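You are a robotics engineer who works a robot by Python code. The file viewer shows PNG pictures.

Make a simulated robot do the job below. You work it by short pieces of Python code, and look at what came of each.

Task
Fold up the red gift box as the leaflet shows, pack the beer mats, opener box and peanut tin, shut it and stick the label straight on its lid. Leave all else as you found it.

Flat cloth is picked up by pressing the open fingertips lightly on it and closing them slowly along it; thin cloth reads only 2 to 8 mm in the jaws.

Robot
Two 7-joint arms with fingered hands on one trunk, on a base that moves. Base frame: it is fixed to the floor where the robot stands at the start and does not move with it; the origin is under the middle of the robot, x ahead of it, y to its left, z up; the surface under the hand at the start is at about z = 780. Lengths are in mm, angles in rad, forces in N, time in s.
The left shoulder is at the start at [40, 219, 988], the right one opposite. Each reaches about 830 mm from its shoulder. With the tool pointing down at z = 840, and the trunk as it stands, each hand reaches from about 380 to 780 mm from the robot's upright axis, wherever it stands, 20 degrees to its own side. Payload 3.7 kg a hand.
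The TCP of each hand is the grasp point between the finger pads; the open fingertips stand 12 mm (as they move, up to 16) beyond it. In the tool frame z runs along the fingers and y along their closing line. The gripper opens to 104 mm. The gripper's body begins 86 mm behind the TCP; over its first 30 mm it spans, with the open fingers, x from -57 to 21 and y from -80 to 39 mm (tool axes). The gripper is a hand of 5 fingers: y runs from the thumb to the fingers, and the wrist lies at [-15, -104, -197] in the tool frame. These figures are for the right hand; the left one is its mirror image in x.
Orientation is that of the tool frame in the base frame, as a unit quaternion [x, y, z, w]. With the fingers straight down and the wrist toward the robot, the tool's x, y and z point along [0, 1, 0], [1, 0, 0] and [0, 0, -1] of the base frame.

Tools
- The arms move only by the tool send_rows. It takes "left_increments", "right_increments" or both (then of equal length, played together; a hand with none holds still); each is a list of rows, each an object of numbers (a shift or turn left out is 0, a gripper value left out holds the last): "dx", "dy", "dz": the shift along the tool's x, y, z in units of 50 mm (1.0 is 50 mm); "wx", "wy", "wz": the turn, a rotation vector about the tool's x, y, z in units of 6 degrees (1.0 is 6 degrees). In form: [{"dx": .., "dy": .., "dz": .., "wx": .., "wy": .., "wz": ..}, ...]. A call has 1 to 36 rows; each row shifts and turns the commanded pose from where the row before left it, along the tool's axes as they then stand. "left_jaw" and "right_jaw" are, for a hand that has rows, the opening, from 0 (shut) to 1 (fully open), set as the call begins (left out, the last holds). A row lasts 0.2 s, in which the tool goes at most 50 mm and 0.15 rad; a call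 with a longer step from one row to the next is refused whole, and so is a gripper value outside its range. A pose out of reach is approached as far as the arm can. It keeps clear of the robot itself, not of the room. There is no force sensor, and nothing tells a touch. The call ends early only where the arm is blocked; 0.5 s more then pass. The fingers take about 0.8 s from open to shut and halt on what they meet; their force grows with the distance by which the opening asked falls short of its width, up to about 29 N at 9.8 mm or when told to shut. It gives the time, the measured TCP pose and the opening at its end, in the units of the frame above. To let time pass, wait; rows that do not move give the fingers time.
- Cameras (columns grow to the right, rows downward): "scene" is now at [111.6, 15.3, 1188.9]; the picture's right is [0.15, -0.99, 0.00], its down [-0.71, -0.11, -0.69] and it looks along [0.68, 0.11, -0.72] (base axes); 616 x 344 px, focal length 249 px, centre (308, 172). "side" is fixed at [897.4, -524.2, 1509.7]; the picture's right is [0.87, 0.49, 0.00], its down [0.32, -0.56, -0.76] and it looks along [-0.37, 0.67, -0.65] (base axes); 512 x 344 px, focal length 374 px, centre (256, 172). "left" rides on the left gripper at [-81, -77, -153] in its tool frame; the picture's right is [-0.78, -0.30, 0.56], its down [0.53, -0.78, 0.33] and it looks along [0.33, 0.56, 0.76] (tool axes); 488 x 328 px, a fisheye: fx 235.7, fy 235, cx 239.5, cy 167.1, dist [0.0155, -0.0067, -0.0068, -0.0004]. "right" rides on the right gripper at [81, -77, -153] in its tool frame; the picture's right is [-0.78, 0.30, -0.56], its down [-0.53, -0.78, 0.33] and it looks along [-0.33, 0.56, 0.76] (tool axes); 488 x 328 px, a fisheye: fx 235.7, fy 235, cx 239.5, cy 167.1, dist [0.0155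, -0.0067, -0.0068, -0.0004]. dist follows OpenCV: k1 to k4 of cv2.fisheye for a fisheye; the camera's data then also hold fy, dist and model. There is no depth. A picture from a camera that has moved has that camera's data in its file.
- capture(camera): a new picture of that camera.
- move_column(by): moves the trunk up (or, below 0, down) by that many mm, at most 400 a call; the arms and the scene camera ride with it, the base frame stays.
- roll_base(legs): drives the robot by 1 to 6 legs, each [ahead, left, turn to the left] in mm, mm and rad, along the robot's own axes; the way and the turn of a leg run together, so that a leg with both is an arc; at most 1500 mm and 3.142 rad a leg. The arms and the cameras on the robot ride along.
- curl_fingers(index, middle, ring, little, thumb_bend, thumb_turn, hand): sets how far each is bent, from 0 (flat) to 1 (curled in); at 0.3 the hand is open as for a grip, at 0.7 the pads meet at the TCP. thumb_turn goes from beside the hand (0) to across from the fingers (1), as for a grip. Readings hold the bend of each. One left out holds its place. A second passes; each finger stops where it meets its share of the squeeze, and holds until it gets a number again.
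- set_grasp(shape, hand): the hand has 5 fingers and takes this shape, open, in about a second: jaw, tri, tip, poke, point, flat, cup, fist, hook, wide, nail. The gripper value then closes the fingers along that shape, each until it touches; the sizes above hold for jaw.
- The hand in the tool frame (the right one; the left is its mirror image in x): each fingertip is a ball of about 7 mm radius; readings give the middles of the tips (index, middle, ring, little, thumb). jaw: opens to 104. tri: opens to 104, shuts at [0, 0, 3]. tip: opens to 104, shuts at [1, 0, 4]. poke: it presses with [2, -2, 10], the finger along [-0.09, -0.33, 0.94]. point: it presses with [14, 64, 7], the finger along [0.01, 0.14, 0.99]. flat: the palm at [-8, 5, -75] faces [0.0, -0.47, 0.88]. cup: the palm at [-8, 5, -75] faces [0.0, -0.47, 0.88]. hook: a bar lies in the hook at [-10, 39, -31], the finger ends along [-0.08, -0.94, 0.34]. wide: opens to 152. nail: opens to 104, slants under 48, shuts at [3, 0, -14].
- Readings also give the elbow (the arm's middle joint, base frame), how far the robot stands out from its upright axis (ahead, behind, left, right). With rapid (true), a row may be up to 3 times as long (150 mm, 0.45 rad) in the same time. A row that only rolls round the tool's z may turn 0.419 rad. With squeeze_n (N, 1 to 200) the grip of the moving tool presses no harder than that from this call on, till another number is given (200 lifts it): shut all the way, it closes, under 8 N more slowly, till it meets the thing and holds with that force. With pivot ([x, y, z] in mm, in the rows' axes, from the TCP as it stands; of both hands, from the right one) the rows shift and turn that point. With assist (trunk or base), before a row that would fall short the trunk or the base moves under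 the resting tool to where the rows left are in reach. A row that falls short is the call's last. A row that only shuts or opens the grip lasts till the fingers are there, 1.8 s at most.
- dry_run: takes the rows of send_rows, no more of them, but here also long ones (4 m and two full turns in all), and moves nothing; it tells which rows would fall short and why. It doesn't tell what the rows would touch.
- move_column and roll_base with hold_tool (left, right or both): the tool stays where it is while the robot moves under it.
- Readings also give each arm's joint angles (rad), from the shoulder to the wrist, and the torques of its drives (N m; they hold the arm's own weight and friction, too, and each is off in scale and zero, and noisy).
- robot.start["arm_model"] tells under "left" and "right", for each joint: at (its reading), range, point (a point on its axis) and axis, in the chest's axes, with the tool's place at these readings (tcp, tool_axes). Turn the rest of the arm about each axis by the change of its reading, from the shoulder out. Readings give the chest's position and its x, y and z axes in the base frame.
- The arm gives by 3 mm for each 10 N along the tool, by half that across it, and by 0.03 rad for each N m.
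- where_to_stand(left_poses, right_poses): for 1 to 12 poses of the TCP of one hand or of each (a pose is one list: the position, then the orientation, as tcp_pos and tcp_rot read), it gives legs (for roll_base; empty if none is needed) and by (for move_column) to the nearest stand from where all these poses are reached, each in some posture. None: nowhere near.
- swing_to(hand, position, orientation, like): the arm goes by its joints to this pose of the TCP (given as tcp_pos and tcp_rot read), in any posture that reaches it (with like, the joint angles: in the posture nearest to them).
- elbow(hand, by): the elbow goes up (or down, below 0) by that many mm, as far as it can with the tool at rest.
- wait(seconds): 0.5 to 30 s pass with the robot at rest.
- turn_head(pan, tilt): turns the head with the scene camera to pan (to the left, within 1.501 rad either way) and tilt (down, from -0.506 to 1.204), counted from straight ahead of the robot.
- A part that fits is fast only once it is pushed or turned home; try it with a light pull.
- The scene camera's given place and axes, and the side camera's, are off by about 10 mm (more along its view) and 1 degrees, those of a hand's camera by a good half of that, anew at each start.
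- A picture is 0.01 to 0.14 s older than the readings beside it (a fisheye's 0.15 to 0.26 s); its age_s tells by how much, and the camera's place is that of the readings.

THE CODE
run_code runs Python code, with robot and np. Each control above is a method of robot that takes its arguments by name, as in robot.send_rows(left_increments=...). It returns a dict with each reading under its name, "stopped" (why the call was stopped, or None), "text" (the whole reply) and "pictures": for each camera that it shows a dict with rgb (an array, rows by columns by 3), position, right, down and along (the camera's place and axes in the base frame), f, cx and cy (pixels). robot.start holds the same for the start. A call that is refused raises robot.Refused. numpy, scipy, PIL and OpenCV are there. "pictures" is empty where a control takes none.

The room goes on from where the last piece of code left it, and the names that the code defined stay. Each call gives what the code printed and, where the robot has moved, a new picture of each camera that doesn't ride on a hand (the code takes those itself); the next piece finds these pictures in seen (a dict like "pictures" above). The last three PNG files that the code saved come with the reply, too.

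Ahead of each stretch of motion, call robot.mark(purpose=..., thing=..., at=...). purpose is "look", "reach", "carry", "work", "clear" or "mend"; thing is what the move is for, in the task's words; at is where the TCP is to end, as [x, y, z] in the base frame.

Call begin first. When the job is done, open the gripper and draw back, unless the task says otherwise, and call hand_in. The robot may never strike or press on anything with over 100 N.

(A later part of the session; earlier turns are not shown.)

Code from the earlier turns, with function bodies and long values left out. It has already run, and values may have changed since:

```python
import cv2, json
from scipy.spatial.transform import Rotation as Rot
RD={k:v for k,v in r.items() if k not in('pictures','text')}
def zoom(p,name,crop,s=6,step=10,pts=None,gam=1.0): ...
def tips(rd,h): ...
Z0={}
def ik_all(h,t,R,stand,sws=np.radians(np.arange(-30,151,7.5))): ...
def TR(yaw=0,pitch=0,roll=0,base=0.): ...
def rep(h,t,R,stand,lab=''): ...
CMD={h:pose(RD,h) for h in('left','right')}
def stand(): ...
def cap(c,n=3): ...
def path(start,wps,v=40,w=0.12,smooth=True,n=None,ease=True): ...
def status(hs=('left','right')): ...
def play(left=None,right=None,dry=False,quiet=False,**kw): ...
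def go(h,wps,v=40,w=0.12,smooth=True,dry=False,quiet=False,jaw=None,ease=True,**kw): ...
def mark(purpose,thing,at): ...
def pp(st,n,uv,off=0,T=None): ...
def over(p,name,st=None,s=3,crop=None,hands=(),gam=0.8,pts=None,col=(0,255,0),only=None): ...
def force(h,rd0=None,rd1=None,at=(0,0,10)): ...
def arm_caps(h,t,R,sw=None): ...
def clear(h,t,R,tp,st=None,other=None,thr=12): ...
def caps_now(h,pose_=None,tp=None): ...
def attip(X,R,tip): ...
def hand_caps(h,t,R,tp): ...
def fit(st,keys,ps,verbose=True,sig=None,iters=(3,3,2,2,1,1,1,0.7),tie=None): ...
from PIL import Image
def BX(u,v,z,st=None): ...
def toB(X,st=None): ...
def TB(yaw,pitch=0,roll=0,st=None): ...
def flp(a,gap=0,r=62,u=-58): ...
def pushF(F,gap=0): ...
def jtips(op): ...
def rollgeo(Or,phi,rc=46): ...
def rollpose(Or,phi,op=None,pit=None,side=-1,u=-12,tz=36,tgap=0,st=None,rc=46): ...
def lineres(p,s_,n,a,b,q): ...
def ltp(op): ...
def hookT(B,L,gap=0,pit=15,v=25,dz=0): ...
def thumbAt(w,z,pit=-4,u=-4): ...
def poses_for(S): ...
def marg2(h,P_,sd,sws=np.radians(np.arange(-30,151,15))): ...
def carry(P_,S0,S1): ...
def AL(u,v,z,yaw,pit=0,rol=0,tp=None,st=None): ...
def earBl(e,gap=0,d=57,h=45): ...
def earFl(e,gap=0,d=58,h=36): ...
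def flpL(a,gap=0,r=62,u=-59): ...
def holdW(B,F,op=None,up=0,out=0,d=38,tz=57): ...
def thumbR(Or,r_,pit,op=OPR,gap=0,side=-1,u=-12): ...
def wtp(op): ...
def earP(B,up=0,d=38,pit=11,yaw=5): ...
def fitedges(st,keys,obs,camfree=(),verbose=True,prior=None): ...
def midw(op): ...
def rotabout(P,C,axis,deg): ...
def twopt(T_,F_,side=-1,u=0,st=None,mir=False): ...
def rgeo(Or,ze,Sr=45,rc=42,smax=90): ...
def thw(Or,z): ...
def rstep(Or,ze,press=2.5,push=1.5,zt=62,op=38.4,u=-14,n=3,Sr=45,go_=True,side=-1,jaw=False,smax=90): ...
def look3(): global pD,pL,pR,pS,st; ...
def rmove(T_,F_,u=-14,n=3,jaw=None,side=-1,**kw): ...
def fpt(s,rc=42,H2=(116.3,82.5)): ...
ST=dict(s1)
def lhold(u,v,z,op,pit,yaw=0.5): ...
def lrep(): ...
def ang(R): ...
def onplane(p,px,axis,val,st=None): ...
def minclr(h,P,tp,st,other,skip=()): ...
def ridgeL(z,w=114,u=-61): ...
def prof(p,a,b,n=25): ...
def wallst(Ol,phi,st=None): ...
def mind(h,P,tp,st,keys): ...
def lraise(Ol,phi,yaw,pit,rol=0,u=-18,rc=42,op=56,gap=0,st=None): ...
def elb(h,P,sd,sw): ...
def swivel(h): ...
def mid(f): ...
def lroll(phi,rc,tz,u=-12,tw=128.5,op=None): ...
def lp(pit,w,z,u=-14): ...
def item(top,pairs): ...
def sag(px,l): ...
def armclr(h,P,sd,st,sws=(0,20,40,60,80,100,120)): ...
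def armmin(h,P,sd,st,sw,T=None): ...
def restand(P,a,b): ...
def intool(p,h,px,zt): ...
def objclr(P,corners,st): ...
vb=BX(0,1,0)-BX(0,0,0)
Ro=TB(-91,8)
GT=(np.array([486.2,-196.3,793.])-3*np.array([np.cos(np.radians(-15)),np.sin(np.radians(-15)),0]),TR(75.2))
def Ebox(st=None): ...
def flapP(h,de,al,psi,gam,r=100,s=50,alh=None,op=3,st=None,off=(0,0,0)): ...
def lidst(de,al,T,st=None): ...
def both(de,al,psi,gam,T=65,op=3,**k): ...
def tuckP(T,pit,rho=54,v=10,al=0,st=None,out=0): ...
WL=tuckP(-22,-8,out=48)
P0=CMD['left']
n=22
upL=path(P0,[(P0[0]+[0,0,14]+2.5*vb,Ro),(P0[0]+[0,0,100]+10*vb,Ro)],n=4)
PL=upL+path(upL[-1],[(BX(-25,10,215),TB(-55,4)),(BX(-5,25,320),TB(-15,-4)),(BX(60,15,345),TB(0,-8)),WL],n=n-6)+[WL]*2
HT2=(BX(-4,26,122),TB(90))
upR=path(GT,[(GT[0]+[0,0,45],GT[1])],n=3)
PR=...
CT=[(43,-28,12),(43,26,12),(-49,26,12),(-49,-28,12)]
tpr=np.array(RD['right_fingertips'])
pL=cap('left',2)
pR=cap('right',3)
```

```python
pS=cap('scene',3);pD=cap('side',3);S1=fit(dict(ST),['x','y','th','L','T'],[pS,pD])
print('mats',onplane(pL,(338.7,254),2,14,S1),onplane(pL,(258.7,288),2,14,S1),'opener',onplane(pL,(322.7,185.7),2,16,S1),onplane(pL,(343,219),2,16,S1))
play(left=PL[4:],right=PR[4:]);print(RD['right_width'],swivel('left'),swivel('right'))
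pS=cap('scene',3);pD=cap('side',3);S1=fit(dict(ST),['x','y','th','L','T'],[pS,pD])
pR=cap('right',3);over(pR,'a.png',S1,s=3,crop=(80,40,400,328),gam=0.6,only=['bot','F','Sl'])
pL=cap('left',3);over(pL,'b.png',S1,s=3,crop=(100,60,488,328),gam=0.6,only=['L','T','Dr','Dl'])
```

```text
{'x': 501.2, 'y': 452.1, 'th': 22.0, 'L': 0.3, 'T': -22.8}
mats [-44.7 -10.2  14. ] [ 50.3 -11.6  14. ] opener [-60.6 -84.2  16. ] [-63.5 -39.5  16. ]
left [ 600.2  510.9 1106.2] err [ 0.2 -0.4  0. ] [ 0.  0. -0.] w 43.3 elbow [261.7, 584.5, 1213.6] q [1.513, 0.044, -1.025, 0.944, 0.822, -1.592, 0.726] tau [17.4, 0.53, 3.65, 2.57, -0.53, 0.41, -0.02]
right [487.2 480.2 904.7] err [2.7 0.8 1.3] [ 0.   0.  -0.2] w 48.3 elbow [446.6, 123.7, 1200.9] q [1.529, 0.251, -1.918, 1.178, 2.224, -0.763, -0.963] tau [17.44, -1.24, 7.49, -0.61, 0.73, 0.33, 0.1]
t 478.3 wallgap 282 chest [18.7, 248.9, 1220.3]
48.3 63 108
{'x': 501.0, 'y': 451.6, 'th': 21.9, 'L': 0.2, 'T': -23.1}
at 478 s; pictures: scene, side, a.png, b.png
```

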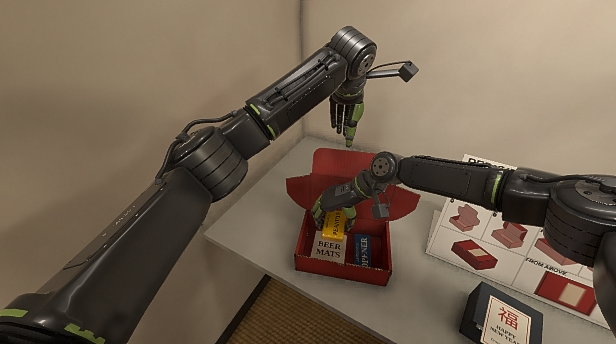

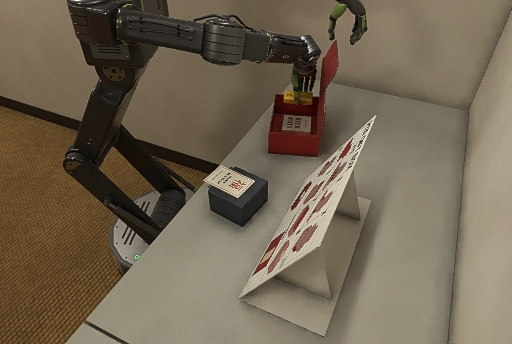

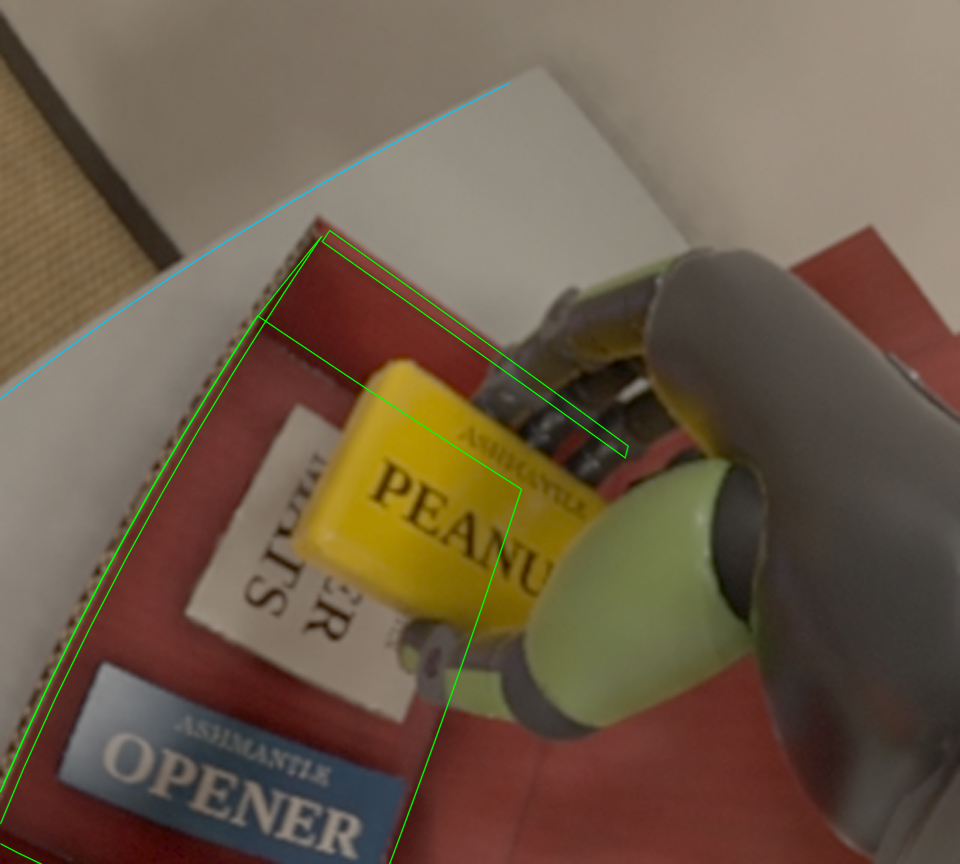

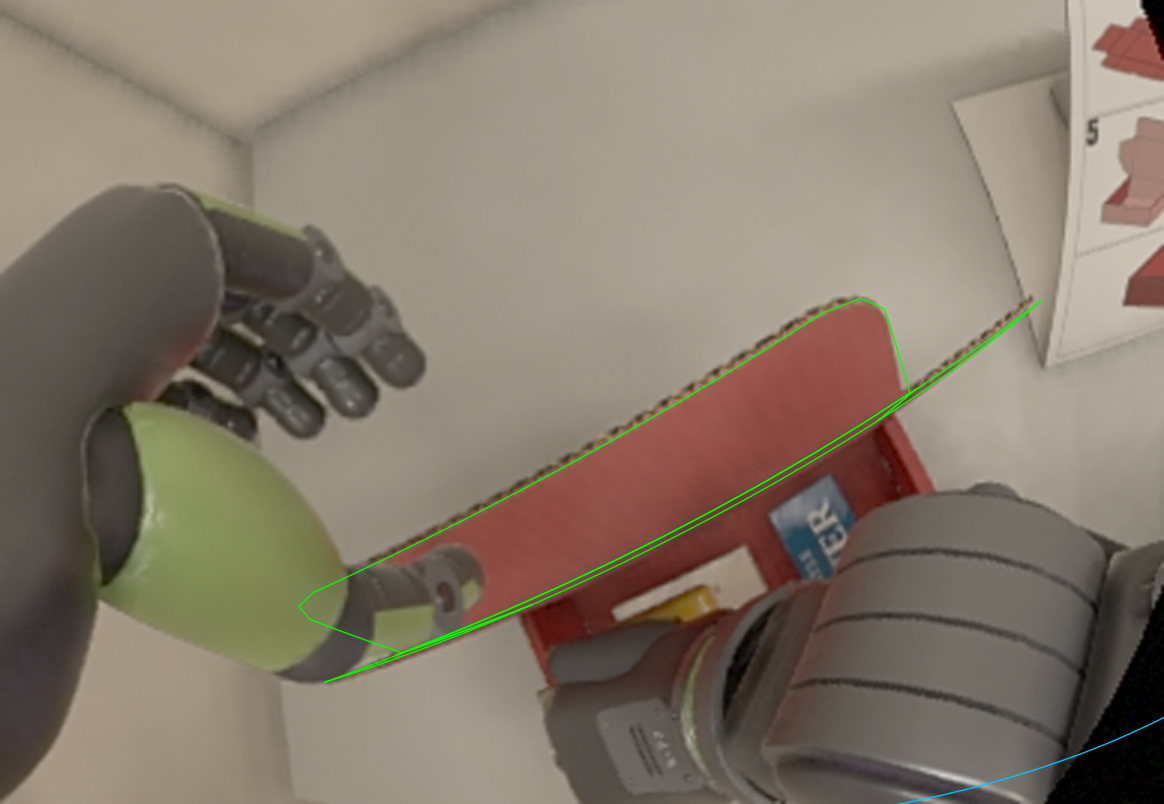

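```python
ST.update(x=501.0,y=451.8,th=22.0,L=0.2,T=-23);ub=BX(1,0,0)-BX(0,0,0);vb=BX(0,1,0)-BX(0,0,0)
GT_=(BX(-1,34,26.5),TB(90));print(clear('right',*GT_,jtips(66),ST,thr=15))
ps=path(CMD['right'],[(GT_[0]+[0,0,14],GT_[1])],n=4);ps+=path(ps[-1],[GT_],n=2)
play(right=ps);f=force('right');print(f,toB(tips(RD,'right'))[[1,4]])
pR=cap('right',3);over(pR,'a.png',None,s=3,crop=(80,40,400,328),gam=0.6)
```

```text
f1/bot:14 ft/bot:15 fore/L:15 fore/T:15
right [488.4 484.7 809.6] err [1.2 1.7 1.8] [ 0.   0.  -0.1] w 48.3 elbow [429.1, 148.8, 1131.4] q [1.314, 0.161, -1.887, 0.942, 2.213, -0.731, -1.136] tau [15.61, -1.37, 5.77, -0.48, 0.28, 0.18, 0.09]
t 479.9 wallgap 283 chest [19.5, 249.0, 1219.9]
[-0.2 -0.3  3.3] [[11.9 65.8 24. ]
 [ 0.2  1.1 25.3]]
at 480 s; pictures: scene, side, a.png
```

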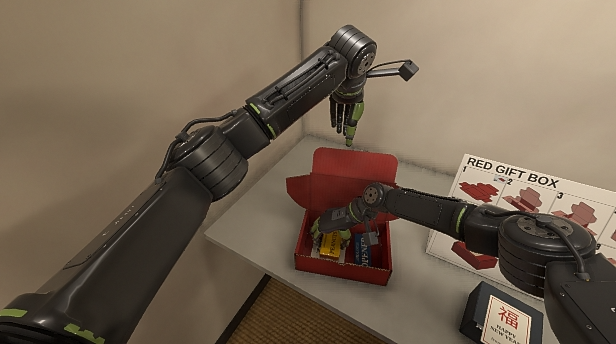

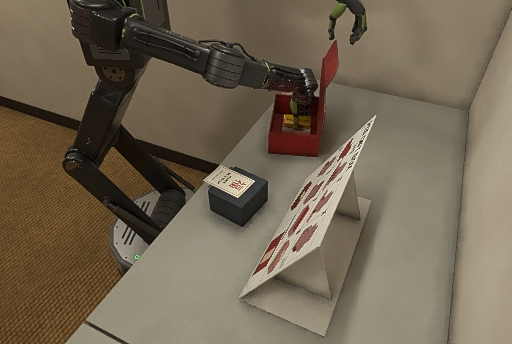

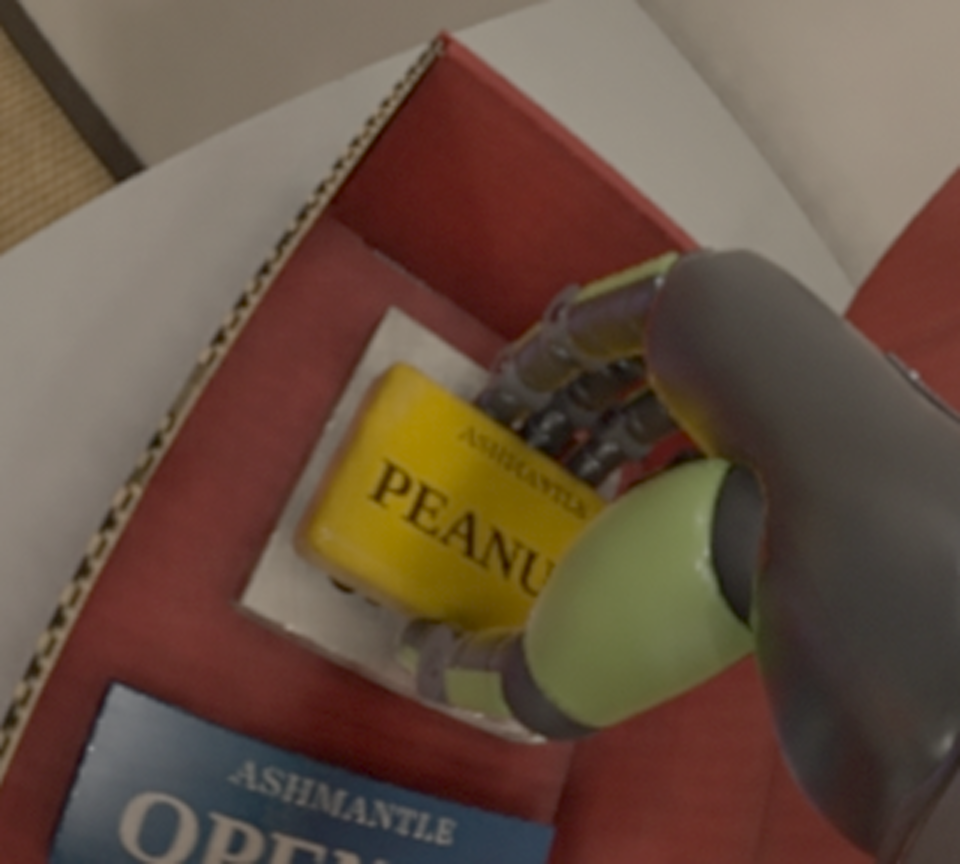

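```python
mark('clear','peanut tin',BX(-15,10,120))
play(right=[GT_],right_jaw=66/152,quiet=True);print(RD['right_width'])
go('right',[(GT_[0]+[0,0,45],GT_[1]),(BX(-14,15,122),TB(86))],v=35,quiet=True)
pR=cap('right',3);over(pR,'a.png',None,s=3,crop=(80,40,400,328),gam=0.6)
pS=cap('scene',3);pD=cap('side',3);S1=fit(dict(ST),['x','y','th','L','T'],[pS,pD])
def qs(h,P,sws=(15,35,55,75,95,110)):
    for sw,q,E,m in ik_all(h,*P,stand(),sws=np.radians(sws)): print('   ',round(np.degrees(sw)),np.round(q,1),round(m,2),E.round())
for a,k in (((0,0,35,50),{}),((96,0,56,50),{}),((92,46,56,50),dict(alh=32))):
    print(a);qs('right',flapP('right',*a,**k))
print('tuck');qs('left',tuckP(105,80))
```

```text
64.8
{'x': 501.2, 'y': 451.5, 'th': 22.0, 'L': 0.2, 'T': -22.6}
(0, 0, 35, 50)
    15 [ 0.4  0.2 -0.2  1.8  0.1 -1.3  1.1] 0.59 [300.  68. 947.]
    35 [ 0.5  0.4 -0.4  1.8  0.3 -1.2  1.4] 0.7 [338.   7. 979.]
    55 [ 0.7  0.7 -0.8  1.8  0.4 -1.2  1.7] 0.7 [ 376.  -38. 1032.]
    75 [ 1.   0.8 -1.2  1.8  0.4 -1.   2. ] 0.7 [ 409.  -60. 1101.]
    95 [ 1.4  0.8 -1.7  1.8  0.5 -0.9  2.3] 0.7 [ 433.  -57. 1176.]
    110 [ 1.6  0.8 -2.1  1.8  0.4 -0.8  2.6] 0.45 [ 443.  -38. 1231.]
(96, 0, 56, 50)
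    15 [ 0.4  0.1 -0.5  1.9 -0.4 -1.6  1.6] 0.43 [270. 104. 935.]
    35 [ 0.5  0.3 -0.7  1.9 -0.2 -1.7  1.9] 0.35 [330.  57. 967.]
    55 [ 0.8  0.5 -1.   1.9  0.  -1.7  2.2] 0.32 [ 385.   26. 1022.]
    75 [ 1.1  0.6 -1.4  1.9  0.2 -1.6  2.5] 0.36 [ 428.   16. 1093.]
    95 [ 1.4  0.6 -1.8  1.9  0.4 -1.6  2.8] 0.22 [ 453.   28. 1172.]
    110 [ 1.6  0.5 -2.1  1.9  0.5 -1.4  3. ] 0.02 [ 459.   50. 1230.]
(92, 46, 56, 50)
    15 [-0.1  0.2 -0.7  1.9 -1.2 -0.9  2.4] 0.56 [163.   5. 910.]
    35 [ 0.1  0.4 -0.9  1.9 -1.1 -1.2  2.6] 0.42 [236. -22. 931.]
    55 [ 0.4  0.5 -1.3  1.9 -0.9 -1.5  2.7] 0.26 [308. -26. 966.]
    75 [ 0.7  0.6 -1.7  1.9 -0.7 -1.7  2.9] 0.06 [ 371.   -6. 1013.]
    110 [ 1.2  0.4 -2.3  1.9 -0.3 -1.9 -2.9] 0.1 [ 436.   78. 1104.]
tuck
    15 [ 0.2  0.1 -0.7  1.6 -2.  -0.8  1.9] 0.46 [ 36. 500. 914.]
    35 [ 0.4  0.2 -1.   1.6 -1.7 -1.   1.8] 0.62 [ 65. 560. 934.]
    55 [ 0.6  0.3 -1.3  1.6 -1.4 -1.3  1.8] 0.71 [105. 606. 971.]
    75 [ 0.8  0.3 -1.7  1.6 -1.2 -1.5  1.9] 0.47 [ 150.  630. 1019.]
    95 [ 1.1  0.3 -2.   1.6 -1.  -1.8  2. ] 0.24 [ 197.  630. 1072.]
    110 [ 1.2  0.2 -2.2  1.6 -0.8 -1.9  2.2] 0.1 [ 228.  615. 1111.]
at 483 s; pictures: scene, side, a.png
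```

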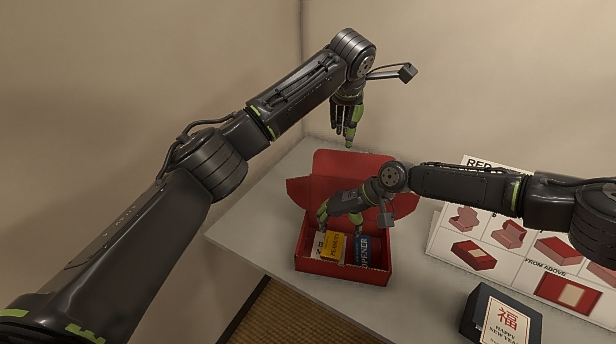

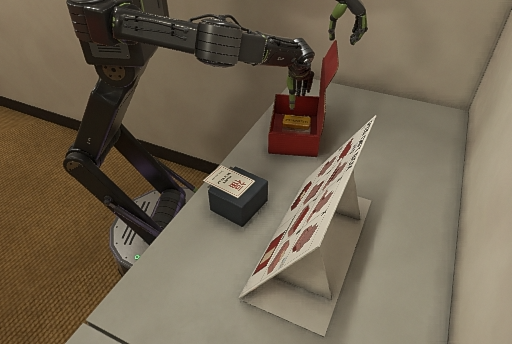

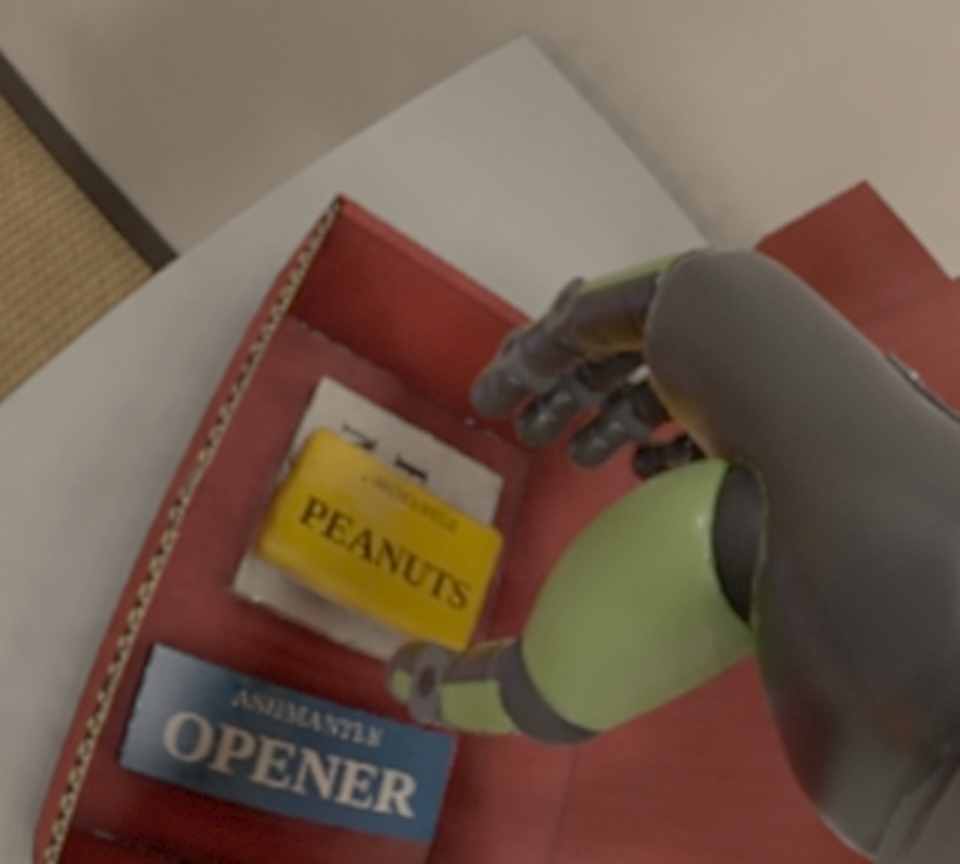

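```python
def marg(h,P,sd,sws=(10,25,40,55,70,85)): 
    d={round(np.degrees(sw)):(m,E) for sw,q,E,m in ik_all(h,*P,sd,sws=np.radians(sws))};return ' '.join(f'{d[s][0]:.2f}' if s in d else ' -- ' for s in sws)+(f'  Ez@25 {d[25][1].round()}' if 25 in d else '')
sd0=stand()
for back,cz in ((0,1220),(0,1120),(0,1060),(60,1120)):
    sd=(sd0[0]-back*np.cos(sd0[2]),sd0[1]-back*np.sin(sd0[2]),sd0[2],cz);print('back',back,'cz',cz)
    for nm,h,P in (('flap0','right',flapP('right',0,0,35,50)),('flap96','right',flapP('right',96,0,56,50)),('closed46','right',flapP('right',92,46,56,50,alh=32)),('closed46 g60','right',flapP('right',92,46,52,60,alh=35)),('tuck0','left',tuckP(-22,-3)),('tuck105','left',tuckP(105,80)),('lid','right',(BX(-27,20,145),TB(0,8))),('lid shut','right',(BX(-75,20,60),TB(0,25)))):
        print('  %-13s'%nm,marg(h,P,sd))
```

```text
back 0 cz 1220
  flap0         0.52 0.70 0.70 0.70 0.70 0.70  Ez@25 [320.  36. 959.]
  flap96        0.40 0.38 0.33 0.32 0.34 0.36  Ez@25 [301.  79. 946.]
  closed46      0.58 0.50 0.39 0.26 0.12  --   Ez@25 [200. -11. 916.]
  closed46 g60  0.57 0.60 0.60 0.46 0.30 0.11  Ez@25 [206.  -6. 917.]
  tuck0         0.16 0.28 0.33 0.41 0.51 0.60  Ez@25 [ 257.  535. 1101.]
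  tuck105       0.42 0.55 0.65 0.71 0.53 0.35  Ez@25 [ 49. 532. 920.]
  lid           0.24 0.35 0.34 0.35 0.41 0.49  Ez@25 [301. 149. 960.]
  lid shut      0.42 0.54 0.57 0.47 0.40 0.37  Ez@25 [241.  75. 919.]
back 0 cz 1120
  flap0         0.41 0.46 0.54 0.63 0.63 0.63  Ez@25 [368.  54. 898.]
  flap96        0.18 0.11 0.09 0.11 0.17 0.28  Ez@25 [346. 118. 885.]
  closed46      0.37 0.37 0.37 0.37 0.27 0.13  Ez@25 [223.   0. 819.]
  closed46 g60  0.34 0.34 0.34 0.34 0.22 0.12  Ez@25 [232.  11. 820.]
  tuck0         0.12 0.17 0.21 0.29 0.40 0.52  Ez@25 [ 278.  529. 1072.]
  tuck105       0.39 0.54 0.66 0.66 0.55 0.37  Ez@25 [ 72. 540. 829.]
  lid           0.14 0.10 0.10 0.15 0.24 0.36  Ez@25 [331. 191. 901.]
  lid shut      0.34 0.44 0.33 0.26 0.22 0.22  Ez@25 [264. 107. 831.]
back 0 cz 1060
  flap0         0.27 0.32 0.41 0.53 0.63 0.63  Ez@25 [398.  67. 873.]
  flap96        0.04  --   --   --  0.09 0.22
  closed46      0.24 0.24 0.24 0.24 0.19 0.09  Ez@25 [247.  23. 763.]
  closed46 g60  0.23 0.23 0.23 0.23 0.14 0.06  Ez@25 [258.  38. 766.]
  tuck0         0.10 0.14 0.18 0.25 0.35 0.46  Ez@25 [ 284.  521. 1064.]
  tuck105       0.35 0.51 0.55 0.55 0.55 0.38  Ez@25 [ 98. 540. 779.]
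  lid           0.02  --   --  0.05 0.15 0.30
  lid shut      0.26 0.28 0.18 0.13 0.12 0.15  Ez@25 [280. 139. 786.]
back 60 cz 1120
  flap0         0.51 0.60 0.67 0.76 0.87 0.90  Ez@25 [335.  53. 924.]
  flap96        0.32 0.26 0.24 0.27 0.33 0.43  Ez@25 [309. 109. 906.]
  closed46      0.48 0.54 0.54 0.52 0.34 0.14  Ez@25 [193.  10. 823.]
  closed46 g60  0.47 0.52 0.52 0.51 0.39 0.30  Ez@25 [203.  19. 825.]
  tuck0         0.11 0.18 0.24 0.29 0.32 0.35  Ez@25 [ 230.  488. 1136.]
  tuck105       0.34 0.48 0.60 0.69 0.69 0.52  Ez@25 [ 53. 513. 843.]
  lid           0.13 0.26 0.27 0.31 0.40 0.51  Ez@25 [292. 177. 923.]
  lid shut      0.29 0.43 0.48 0.42 0.40 0.41  Ez@25 [226. 103. 843.]
at 483 s; pictures: none, as the robot has not moved
```

```python
ST.update(x=S1['x'],y=S1['y'],th=S1['th'],T=-22.7,L=0.2);ub=BX(1,0,0)-BX(0,0,0);vb=BX(0,1,0)-BX(0,0,0)
GAM=55
PreR=flapP('right',0,0,35,GAM,off=(-4,55,25));n=22
PR=path(CMD['right'],[(BX(-35,-70,170),TB(62)),(BX(-15,-185,205),TB(12,0,14)),(BX(40,-222,210),TB(-22,0,28)),PreR],n=n)
TP0=tuckP(-22.7,-5,rho=53)
PL=[CMD['left']]*14+path(CMD['left'],[tuckP(-22.7,-7,rho=53,out=22),TP0],n=n-14)
for i in range(0,n,2):
    o=hand_caps('left',*PL[i],ltp(44))+arm_caps('left',*PL[i]);print(i,toB(PR[i][0]).round(),clear('right',*PR[i],jtips(50),ST,o,thr=25),'|',clear('left',*PL[i],ltp(44),ST,thr=12))
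print(clear('right',*PreR,jtips(50),ST,None,thr=40),'|',clear('left',*TP0,ltp(44),ST,thr=25))
print(max(Rot.from_matrix(PR[i][1].T@PR[i+1][1]).magnitude() for i in range(n-1)))
play(left=PL,right=PR,dry=True)
```

```text
0 [-18.   3. 129.]  | 
2 [-30. -42. 156.]  | 
4 [-36. -79. 173.]  | 
6 [ -37. -111.  185.]  | 
8 [ -34. -141.  194.]  | 
10 [ -26. -167.  201.]  | 
12 [ -15. -185.  205.]  | 
14 [   0. -198.  208.]  | 
16 [  19. -211.  209.]  | 
18 [  39. -222.  210.]  | 
20 [  64. -219.  206.]  | 
ft/Dr:27 | f3/T:17 ft/T:19 f2/T:20 f0/T:20 f1/T:20
0.10572378897844659
every row is in reach
left fingertips at the last pose, as now bent (base frame): [[616.0, 503.0, 1054.0], [610.0, 519.0, 1054.0], [604.0, 535.0, 1057.0], [602.0, 550.0, 1070.0], [559.0, 487.0, 1060.0]]
right fingertips at the last pose, as now bent (base frame): [[687.0, 277.0, 987.0], [685.0, 263.0, 977.0], [682.0, 247.0, 971.0], [679.0, 228.0, 972.0], [608.0, 290.0, 984.0]]
at 483 s; pictures: scene, side
```

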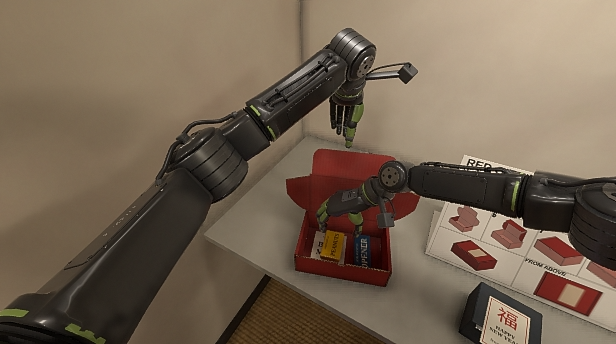

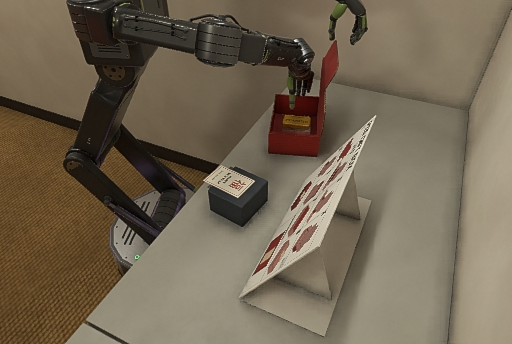

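```python
mark('reach','red gift box: tuck flap',TP0[0])
play(left=PL,right=PR,right_jaw=48/152);print(swivel('left'),swivel('right'))
pL=cap('left',3);over(pL,'a.png',ST,s=3,crop=(100,60,488,328),gam=0.6,only=['L','T','Dr','Dl'])
pR=cap('right',3);over(pR,'b.png',ST,s=3,crop=(60,0,460,328),gam=0.6,only=['L','T','Dr','Dl','Sr','F'])
```

```text
left [ 587.   497.8 1058.9] err [ 0.3 -0.4 -1.6] [ 0.   0.  -0.2] w 43.3 elbow [248.9, 606.3, 1172.4] q [1.379, 0.113, -1.061, 1.164, 0.745, -1.559, 0.834] tau [16.87, 0.19, 4.39, 2.66, -0.62, 0.42, 0.02]
right [650.1 278.3 986.5] err [ 2.4  0.3 -0.5] [ 0.1  0.  -0.1] w 48.4 elbow [420.2, -83.0, 1224.5] q [1.599, 0.935, -1.878, 1.829, 0.639, -0.873, 2.178] tau [14.3, -1.18, 7.83, 0.49, -0.72, 0.02, 0.14]
t 488.2 wallgap 260 chest [20.1, 248.1, 1223.1]
63 102
at 488 s; pictures: scene, side, a.png, b.png
```

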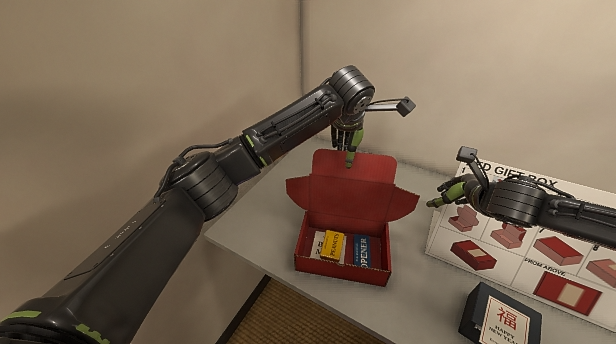

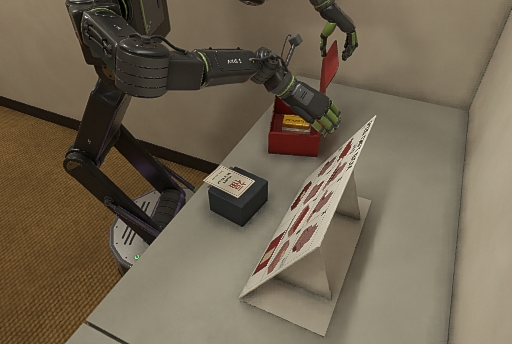

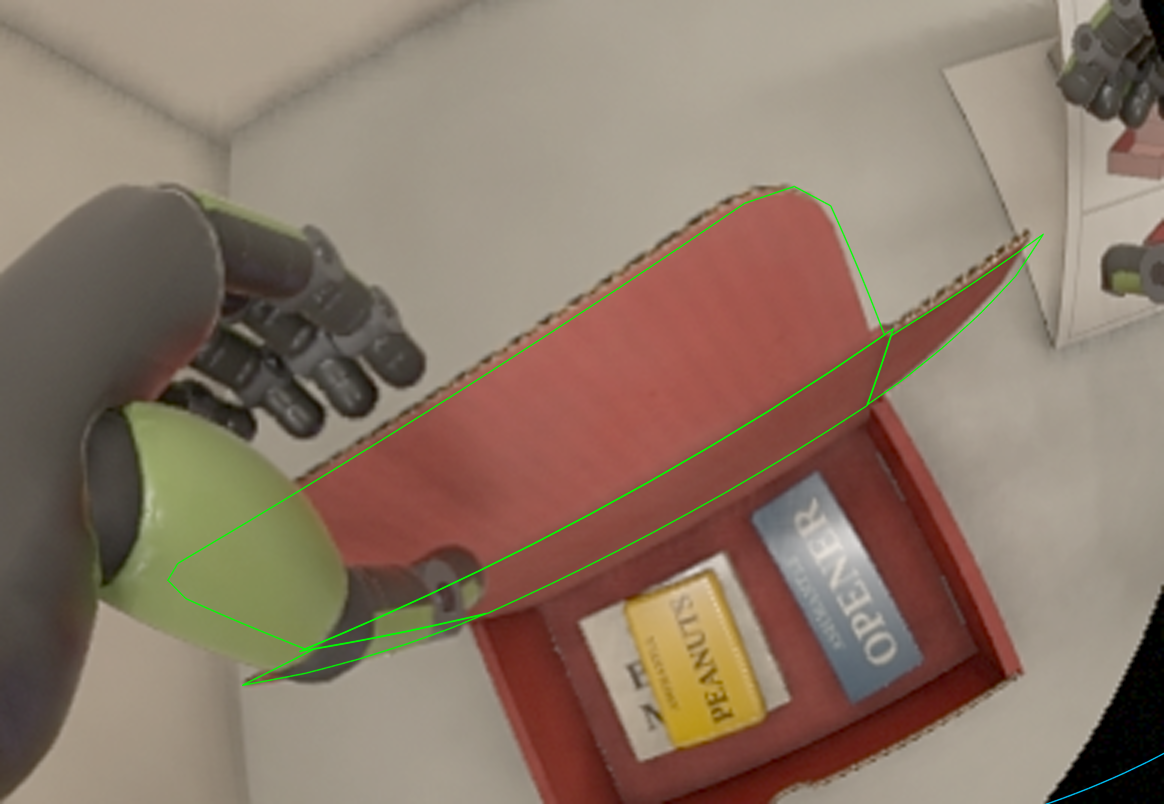

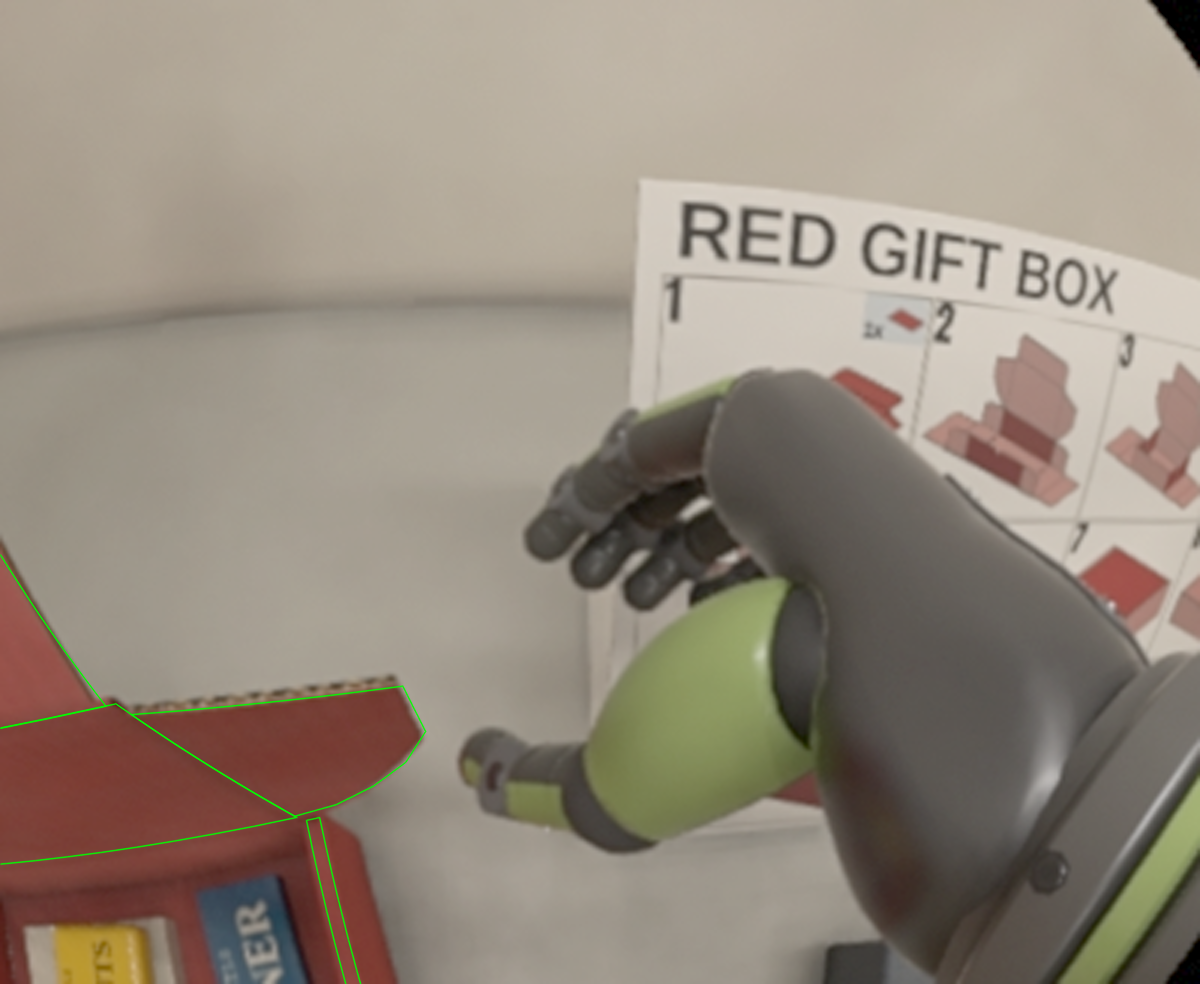

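```python
import inspect
print(ST)
status()
```

```text
{'x': np.float64(501.1916692148723), 'y': np.float64(451.4847010657486), 'th': np.float64(21.95916388268362), 'z': 781.5, 'F': 91, 'roll': np.float64(-0.2720811511224917), 'pitch': np.float64(0.09645167097241086), 'Ol': 90, 'Or': 90, 'L': 0.2, 'B': 90, 'Dr': 0, 'eBr': 90, 'eFr': 90, 'Sr': 90, 'Ir': 90, 'T': -22.7, 'eBl': 90, 'eFl': 90, 'Sl': 90, 'Il': 90}
left [ 587.   497.8 1058.9] err [ 0.3 -0.4 -1.6] [ 0.   0.  -0.2] w 43.3 elbow [248.9, 606.3, 1172.4] q [1.379, 0.113, -1.061, 1.164, 0.745, -1.559, 0.834] tau [16.87, 0.19, 4.39, 2.66, -0.62, 0.42, 0.02]
right [650.1 278.3 986.5] err [ 2.4  0.3 -0.5] [ 0.1  0.  -0.1] w 48.4 elbow [420.2, -83.0, 1224.5] q [1.599, 0.935, -1.878, 1.829, 0.639, -0.873, 2.178] tau [14.3, -1.18, 7.83, 0.49, -0.72, 0.02, 0.14]
t 488.2 wallgap 260 chest [20.1, 248.1, 1223.1]
at 488 s; pictures: none, as the robot has not moved
```

```python
pS=cap('scene');pD=cap('side');pL=cap('left');pR=cap('right')
over(pS,'a.png',ST,s=2)
over(pD,'b.png',None,s=2)
im=np.hstack([zoom(pL,None,(0,0,488,328),1.3 if False else 1,0),zoom(pR,None,(0,0,488,328),1,0)])
Image.fromarray(cv2.resize(im,None,fx=1.3,fy=1.3,interpolation=cv2.INTER_CUBIC)).save('c.png')
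```

```text
at 488 s; pictures: a.png, b.png, c.png
```

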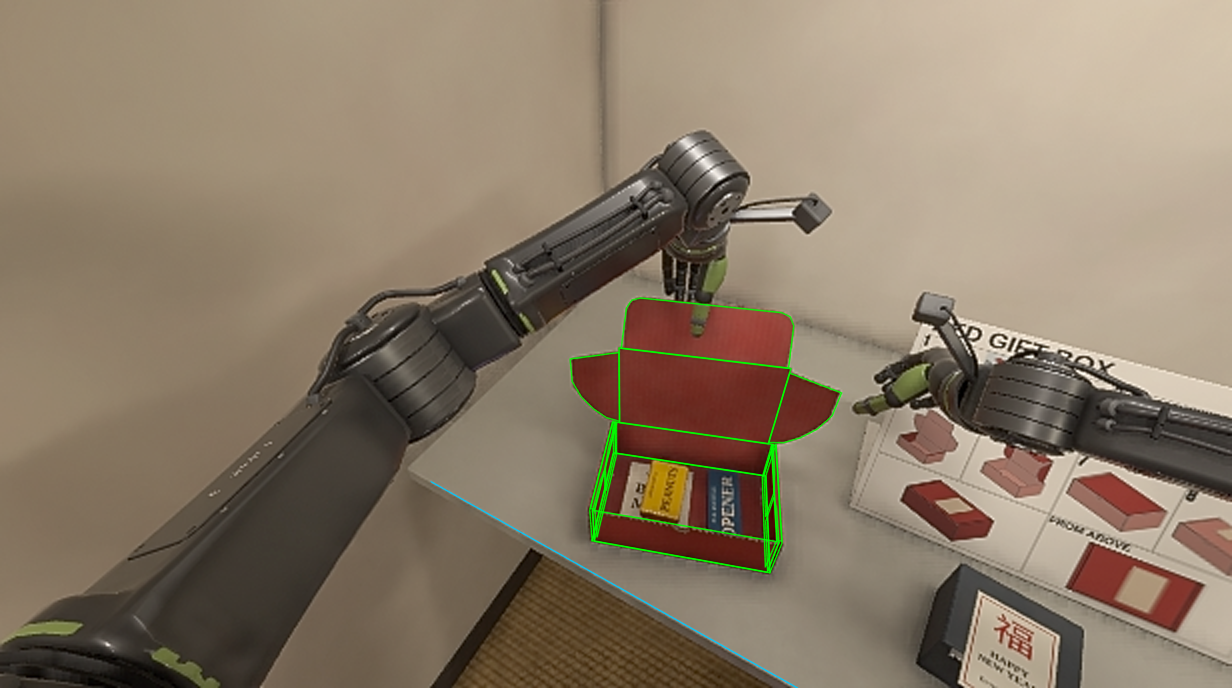

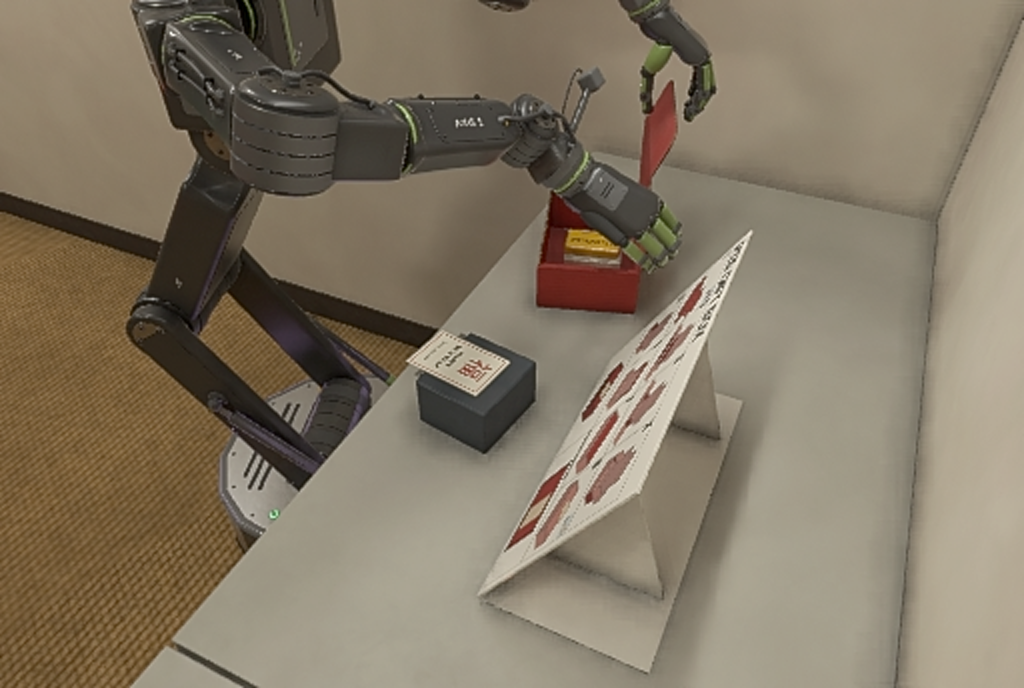

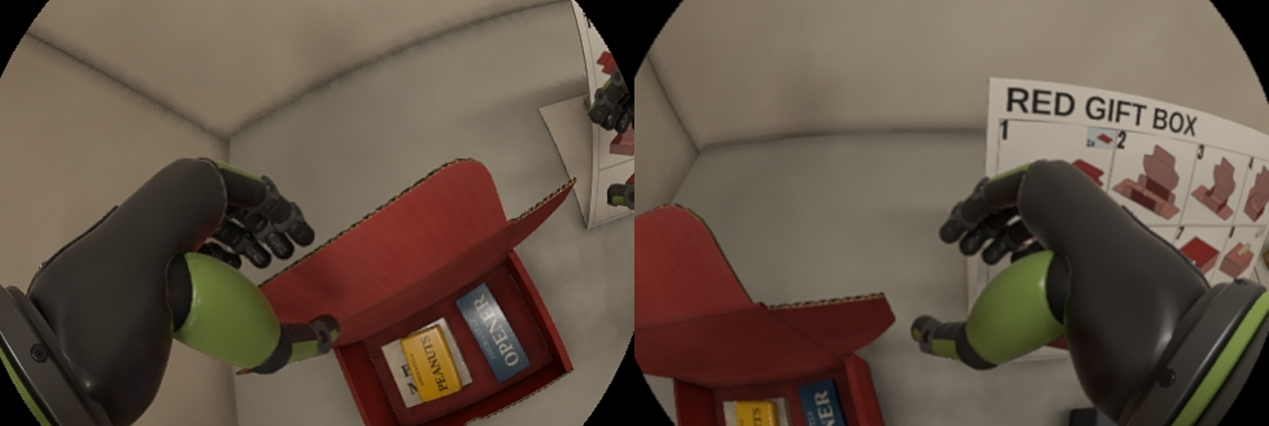

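```python
arc=[(-22.7,-5,53),(0,14,54),(20,30,54),(40,43,54),(60,55,54),(82,68,54),(105,80,54)]
sd=stand()
for T,pit,rho in arc:
    P=tuckP(T,pit,rho);print(T,pit,toB(P[0]).round(),marg('left',P,sd),'|',clear('left',*P,ltp(3),lidst(0,0,T),caps_now('right') if False else None,thr=10),'|',armclr('left',P,sd,lidst(0,0,T),sws=(20,40,60,80)))
ps=path(CMD['left'],[tuckP(*a) for a in arc[1:]],v=15,w=0.12);print(len(ps))
r=play(left=ps,dry=True)
```

```text
-22.7 -5 [ 97.  10. 279.] 0.16 0.28 0.33 0.41 0.51 0.59  Ez@25 [ 259.  534. 1109.] | f3/T:-2 f2/T:-0 ft/T:-0 f1/T:-0 f0/T:-0 | 20:164T 40:166T 60:169T 80:169T
0 14 [ 76.  10. 284.] 0.19 0.35 0.38 0.43 0.51 0.62  Ez@25 [ 219.  538. 1040.] | f3/T:-1 ft/T:0 f0/T:0 f1/T:0 f2/T:0 | 20:168T 40:168T 60:169T 80:152wall
20 30 [ 56.  10. 280.] 0.24 0.41 0.51 0.49 0.50 0.54  Ez@25 [174. 537. 990.] | f0/T:0 ft/T:0 f1/T:0 f3/T:0 f2/T:1 | 20:168T 40:168T 60:167wall 80:140wall
40 43 [ 39.  10. 270.] 0.30 0.47 0.57 0.57 0.51 0.47  Ez@25 [127. 538. 957.] | f0/T:0 ft/T:0 f1/T:0 f2/T:1 f3/T:2 | 20:167T 40:167T 60:164wall 80:138wall
60 55 [ 27.  10. 256.] 0.37 0.53 0.58 0.58 0.53 0.42  Ez@25 [ 84. 540. 937.] | f0/T:0 ft/T:0 f1/T:0 f2/T:2 f3/T:5 | 20:166T 40:166T 60:165wall 80:143wall
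82 68 [ 20.  10. 235.] 0.42 0.56 0.68 0.71 0.55 0.38  Ez@25 [ 54. 539. 926.] | ft/T:-0 f0/T:-0 f1/T:-0 f2/T:2 f3/T:7 | 20:165T 40:165T 60:165T 80:154wall
105 80 [ 21.  10. 213.] 0.42 0.55 0.65 0.71 0.53 0.36  Ez@25 [ 49. 531. 923.] | ft/T:-1 f0/T:-1 f1/T:-1 f2/T:2 f3/T:9 | 20:108table 40:108table 60:108table 80:108table
14
every row is in reach
left fingertips at the last pose, as now bent (base frame): [[527.0, 467.0, 1022.0], [521.0, 483.0, 1022.0], [512.0, 498.0, 1024.0], [495.0, 507.0, 1028.0], [515.0, 469.0, 964.0]]
at 488 s; pictures: scene, side
```

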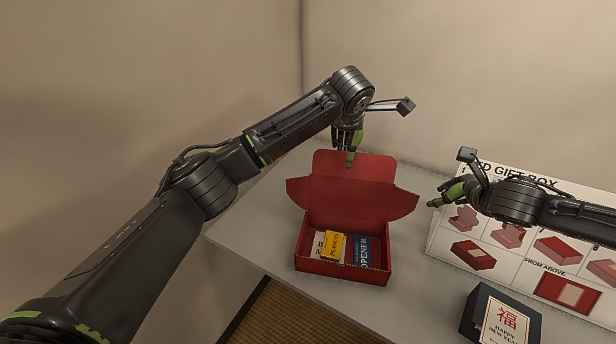

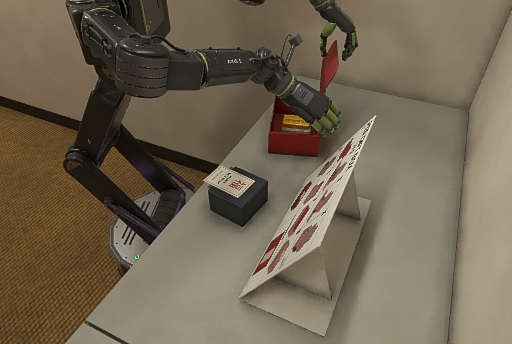

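```python
mark('work','front tuck of the lid',tuckP(105,80)[0])
ps=[CMD['left']]*2+path(CMD['left'],[tuckP(*a) for a in arc[1:4]],v=12,w=0.11)
r=play(left=ps,left_jaw=0.0,squeeze_n=14)
pS=cap('scene');pD=cap('side')
st=lidst(0,0,40)
a=over(pS,None,st,s=3,crop=(240,100,460,310));b=over(pD,None,st,s=4,crop=(230,10,390,168))
Image.fromarray(np.hstack([a,b[:a.shape[0]]])).save('a.png')
```

```text
left [ 531.2  473.6 1057. ] err [-1.9 -2.9  5.1] [ 0.4 -0.8 -0.5] w 0.1 elbow [176.0, 659.6, 1090.2] q [1.096, 0.375, -1.388, 1.941, -0.239, -1.494, 1.405] tau [9.46, 0.55, 2.72, 0.73, 0.12, -0.14, 0.02]
t 492.3 wallgap 202 chest [16.0, 246.2, 1226.3]
at 492 s; pictures: scene, side, a.png
```

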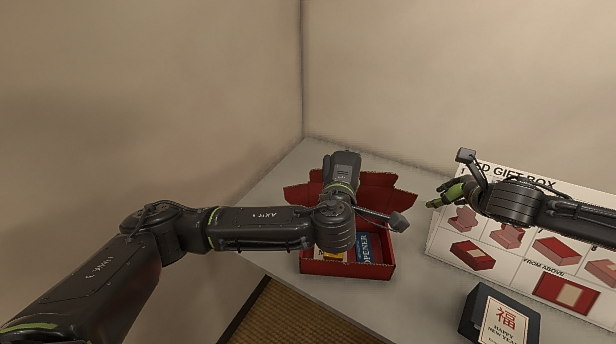

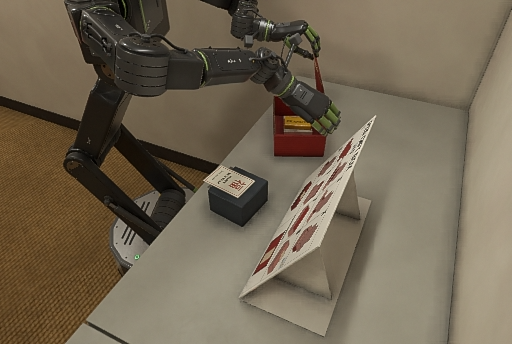

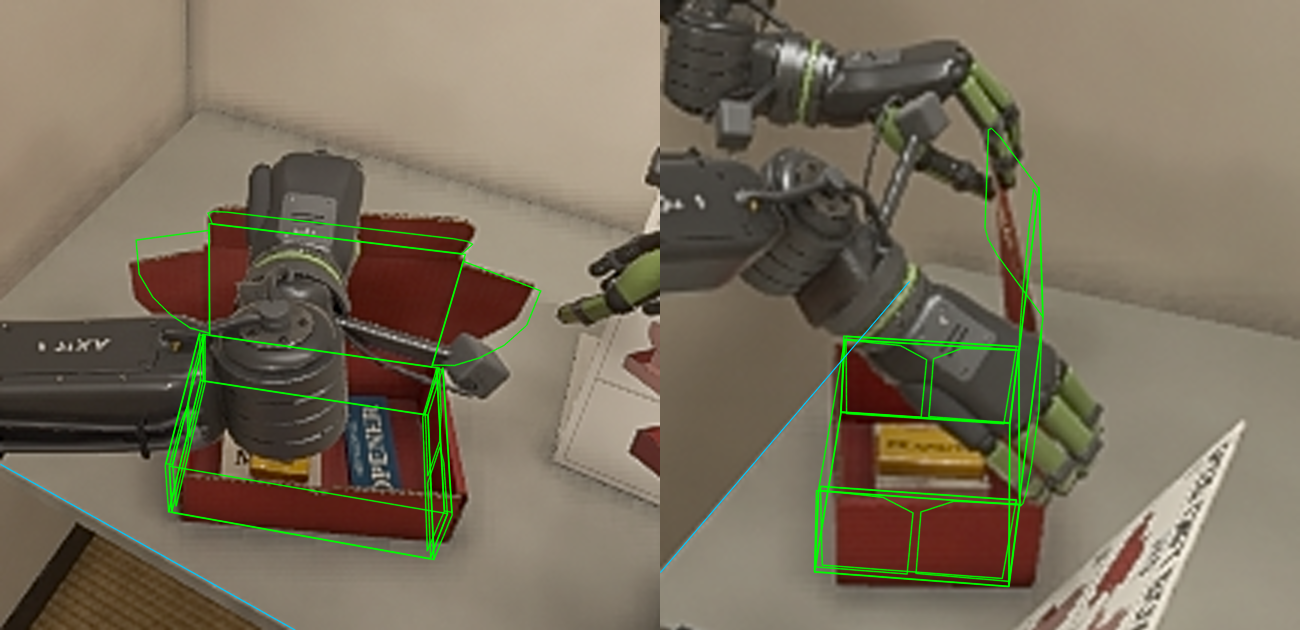

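```python
pL=cap('left');pR=cap('right')
zoom(pL,'a.png',(0,0,488,328),2,0,gam=0.8);zoom(pR,'b.png',(0,0,488,328),2,0,gam=0.8)
st=dict(ST,L=12,T=-10,x=ST['x']+15,y=ST['y']+5,th=ST['th']+5)
st=fit(st,['x','y','th','L','T'],[pS,pD,pR])
a=over(pS,None,st,s=3,crop=(240,100,460,310));b=over(pD,None,st,s=4,crop=(230,10,390,168))
Image.fromarray(np.hstack([a,b[:a.shape[0]]])).save('c.png')
print(force('left'),RD['left_fingertips'])
```

```text
{'x': 509.8, 'y': 449.3, 'th': 28.1, 'L': 9.1, 'T': 12.4}
[-1.8 -0.5  7.1] [[-5.2, 5.7, 4.4], [12.2, 4.8, 3.8], [26.5, 5.5, -0.1], [42.0, 8.4, -12.2], [-0.1, -7.2, 1.7]]
at 492 s; pictures: a.png, b.png, c.png
```

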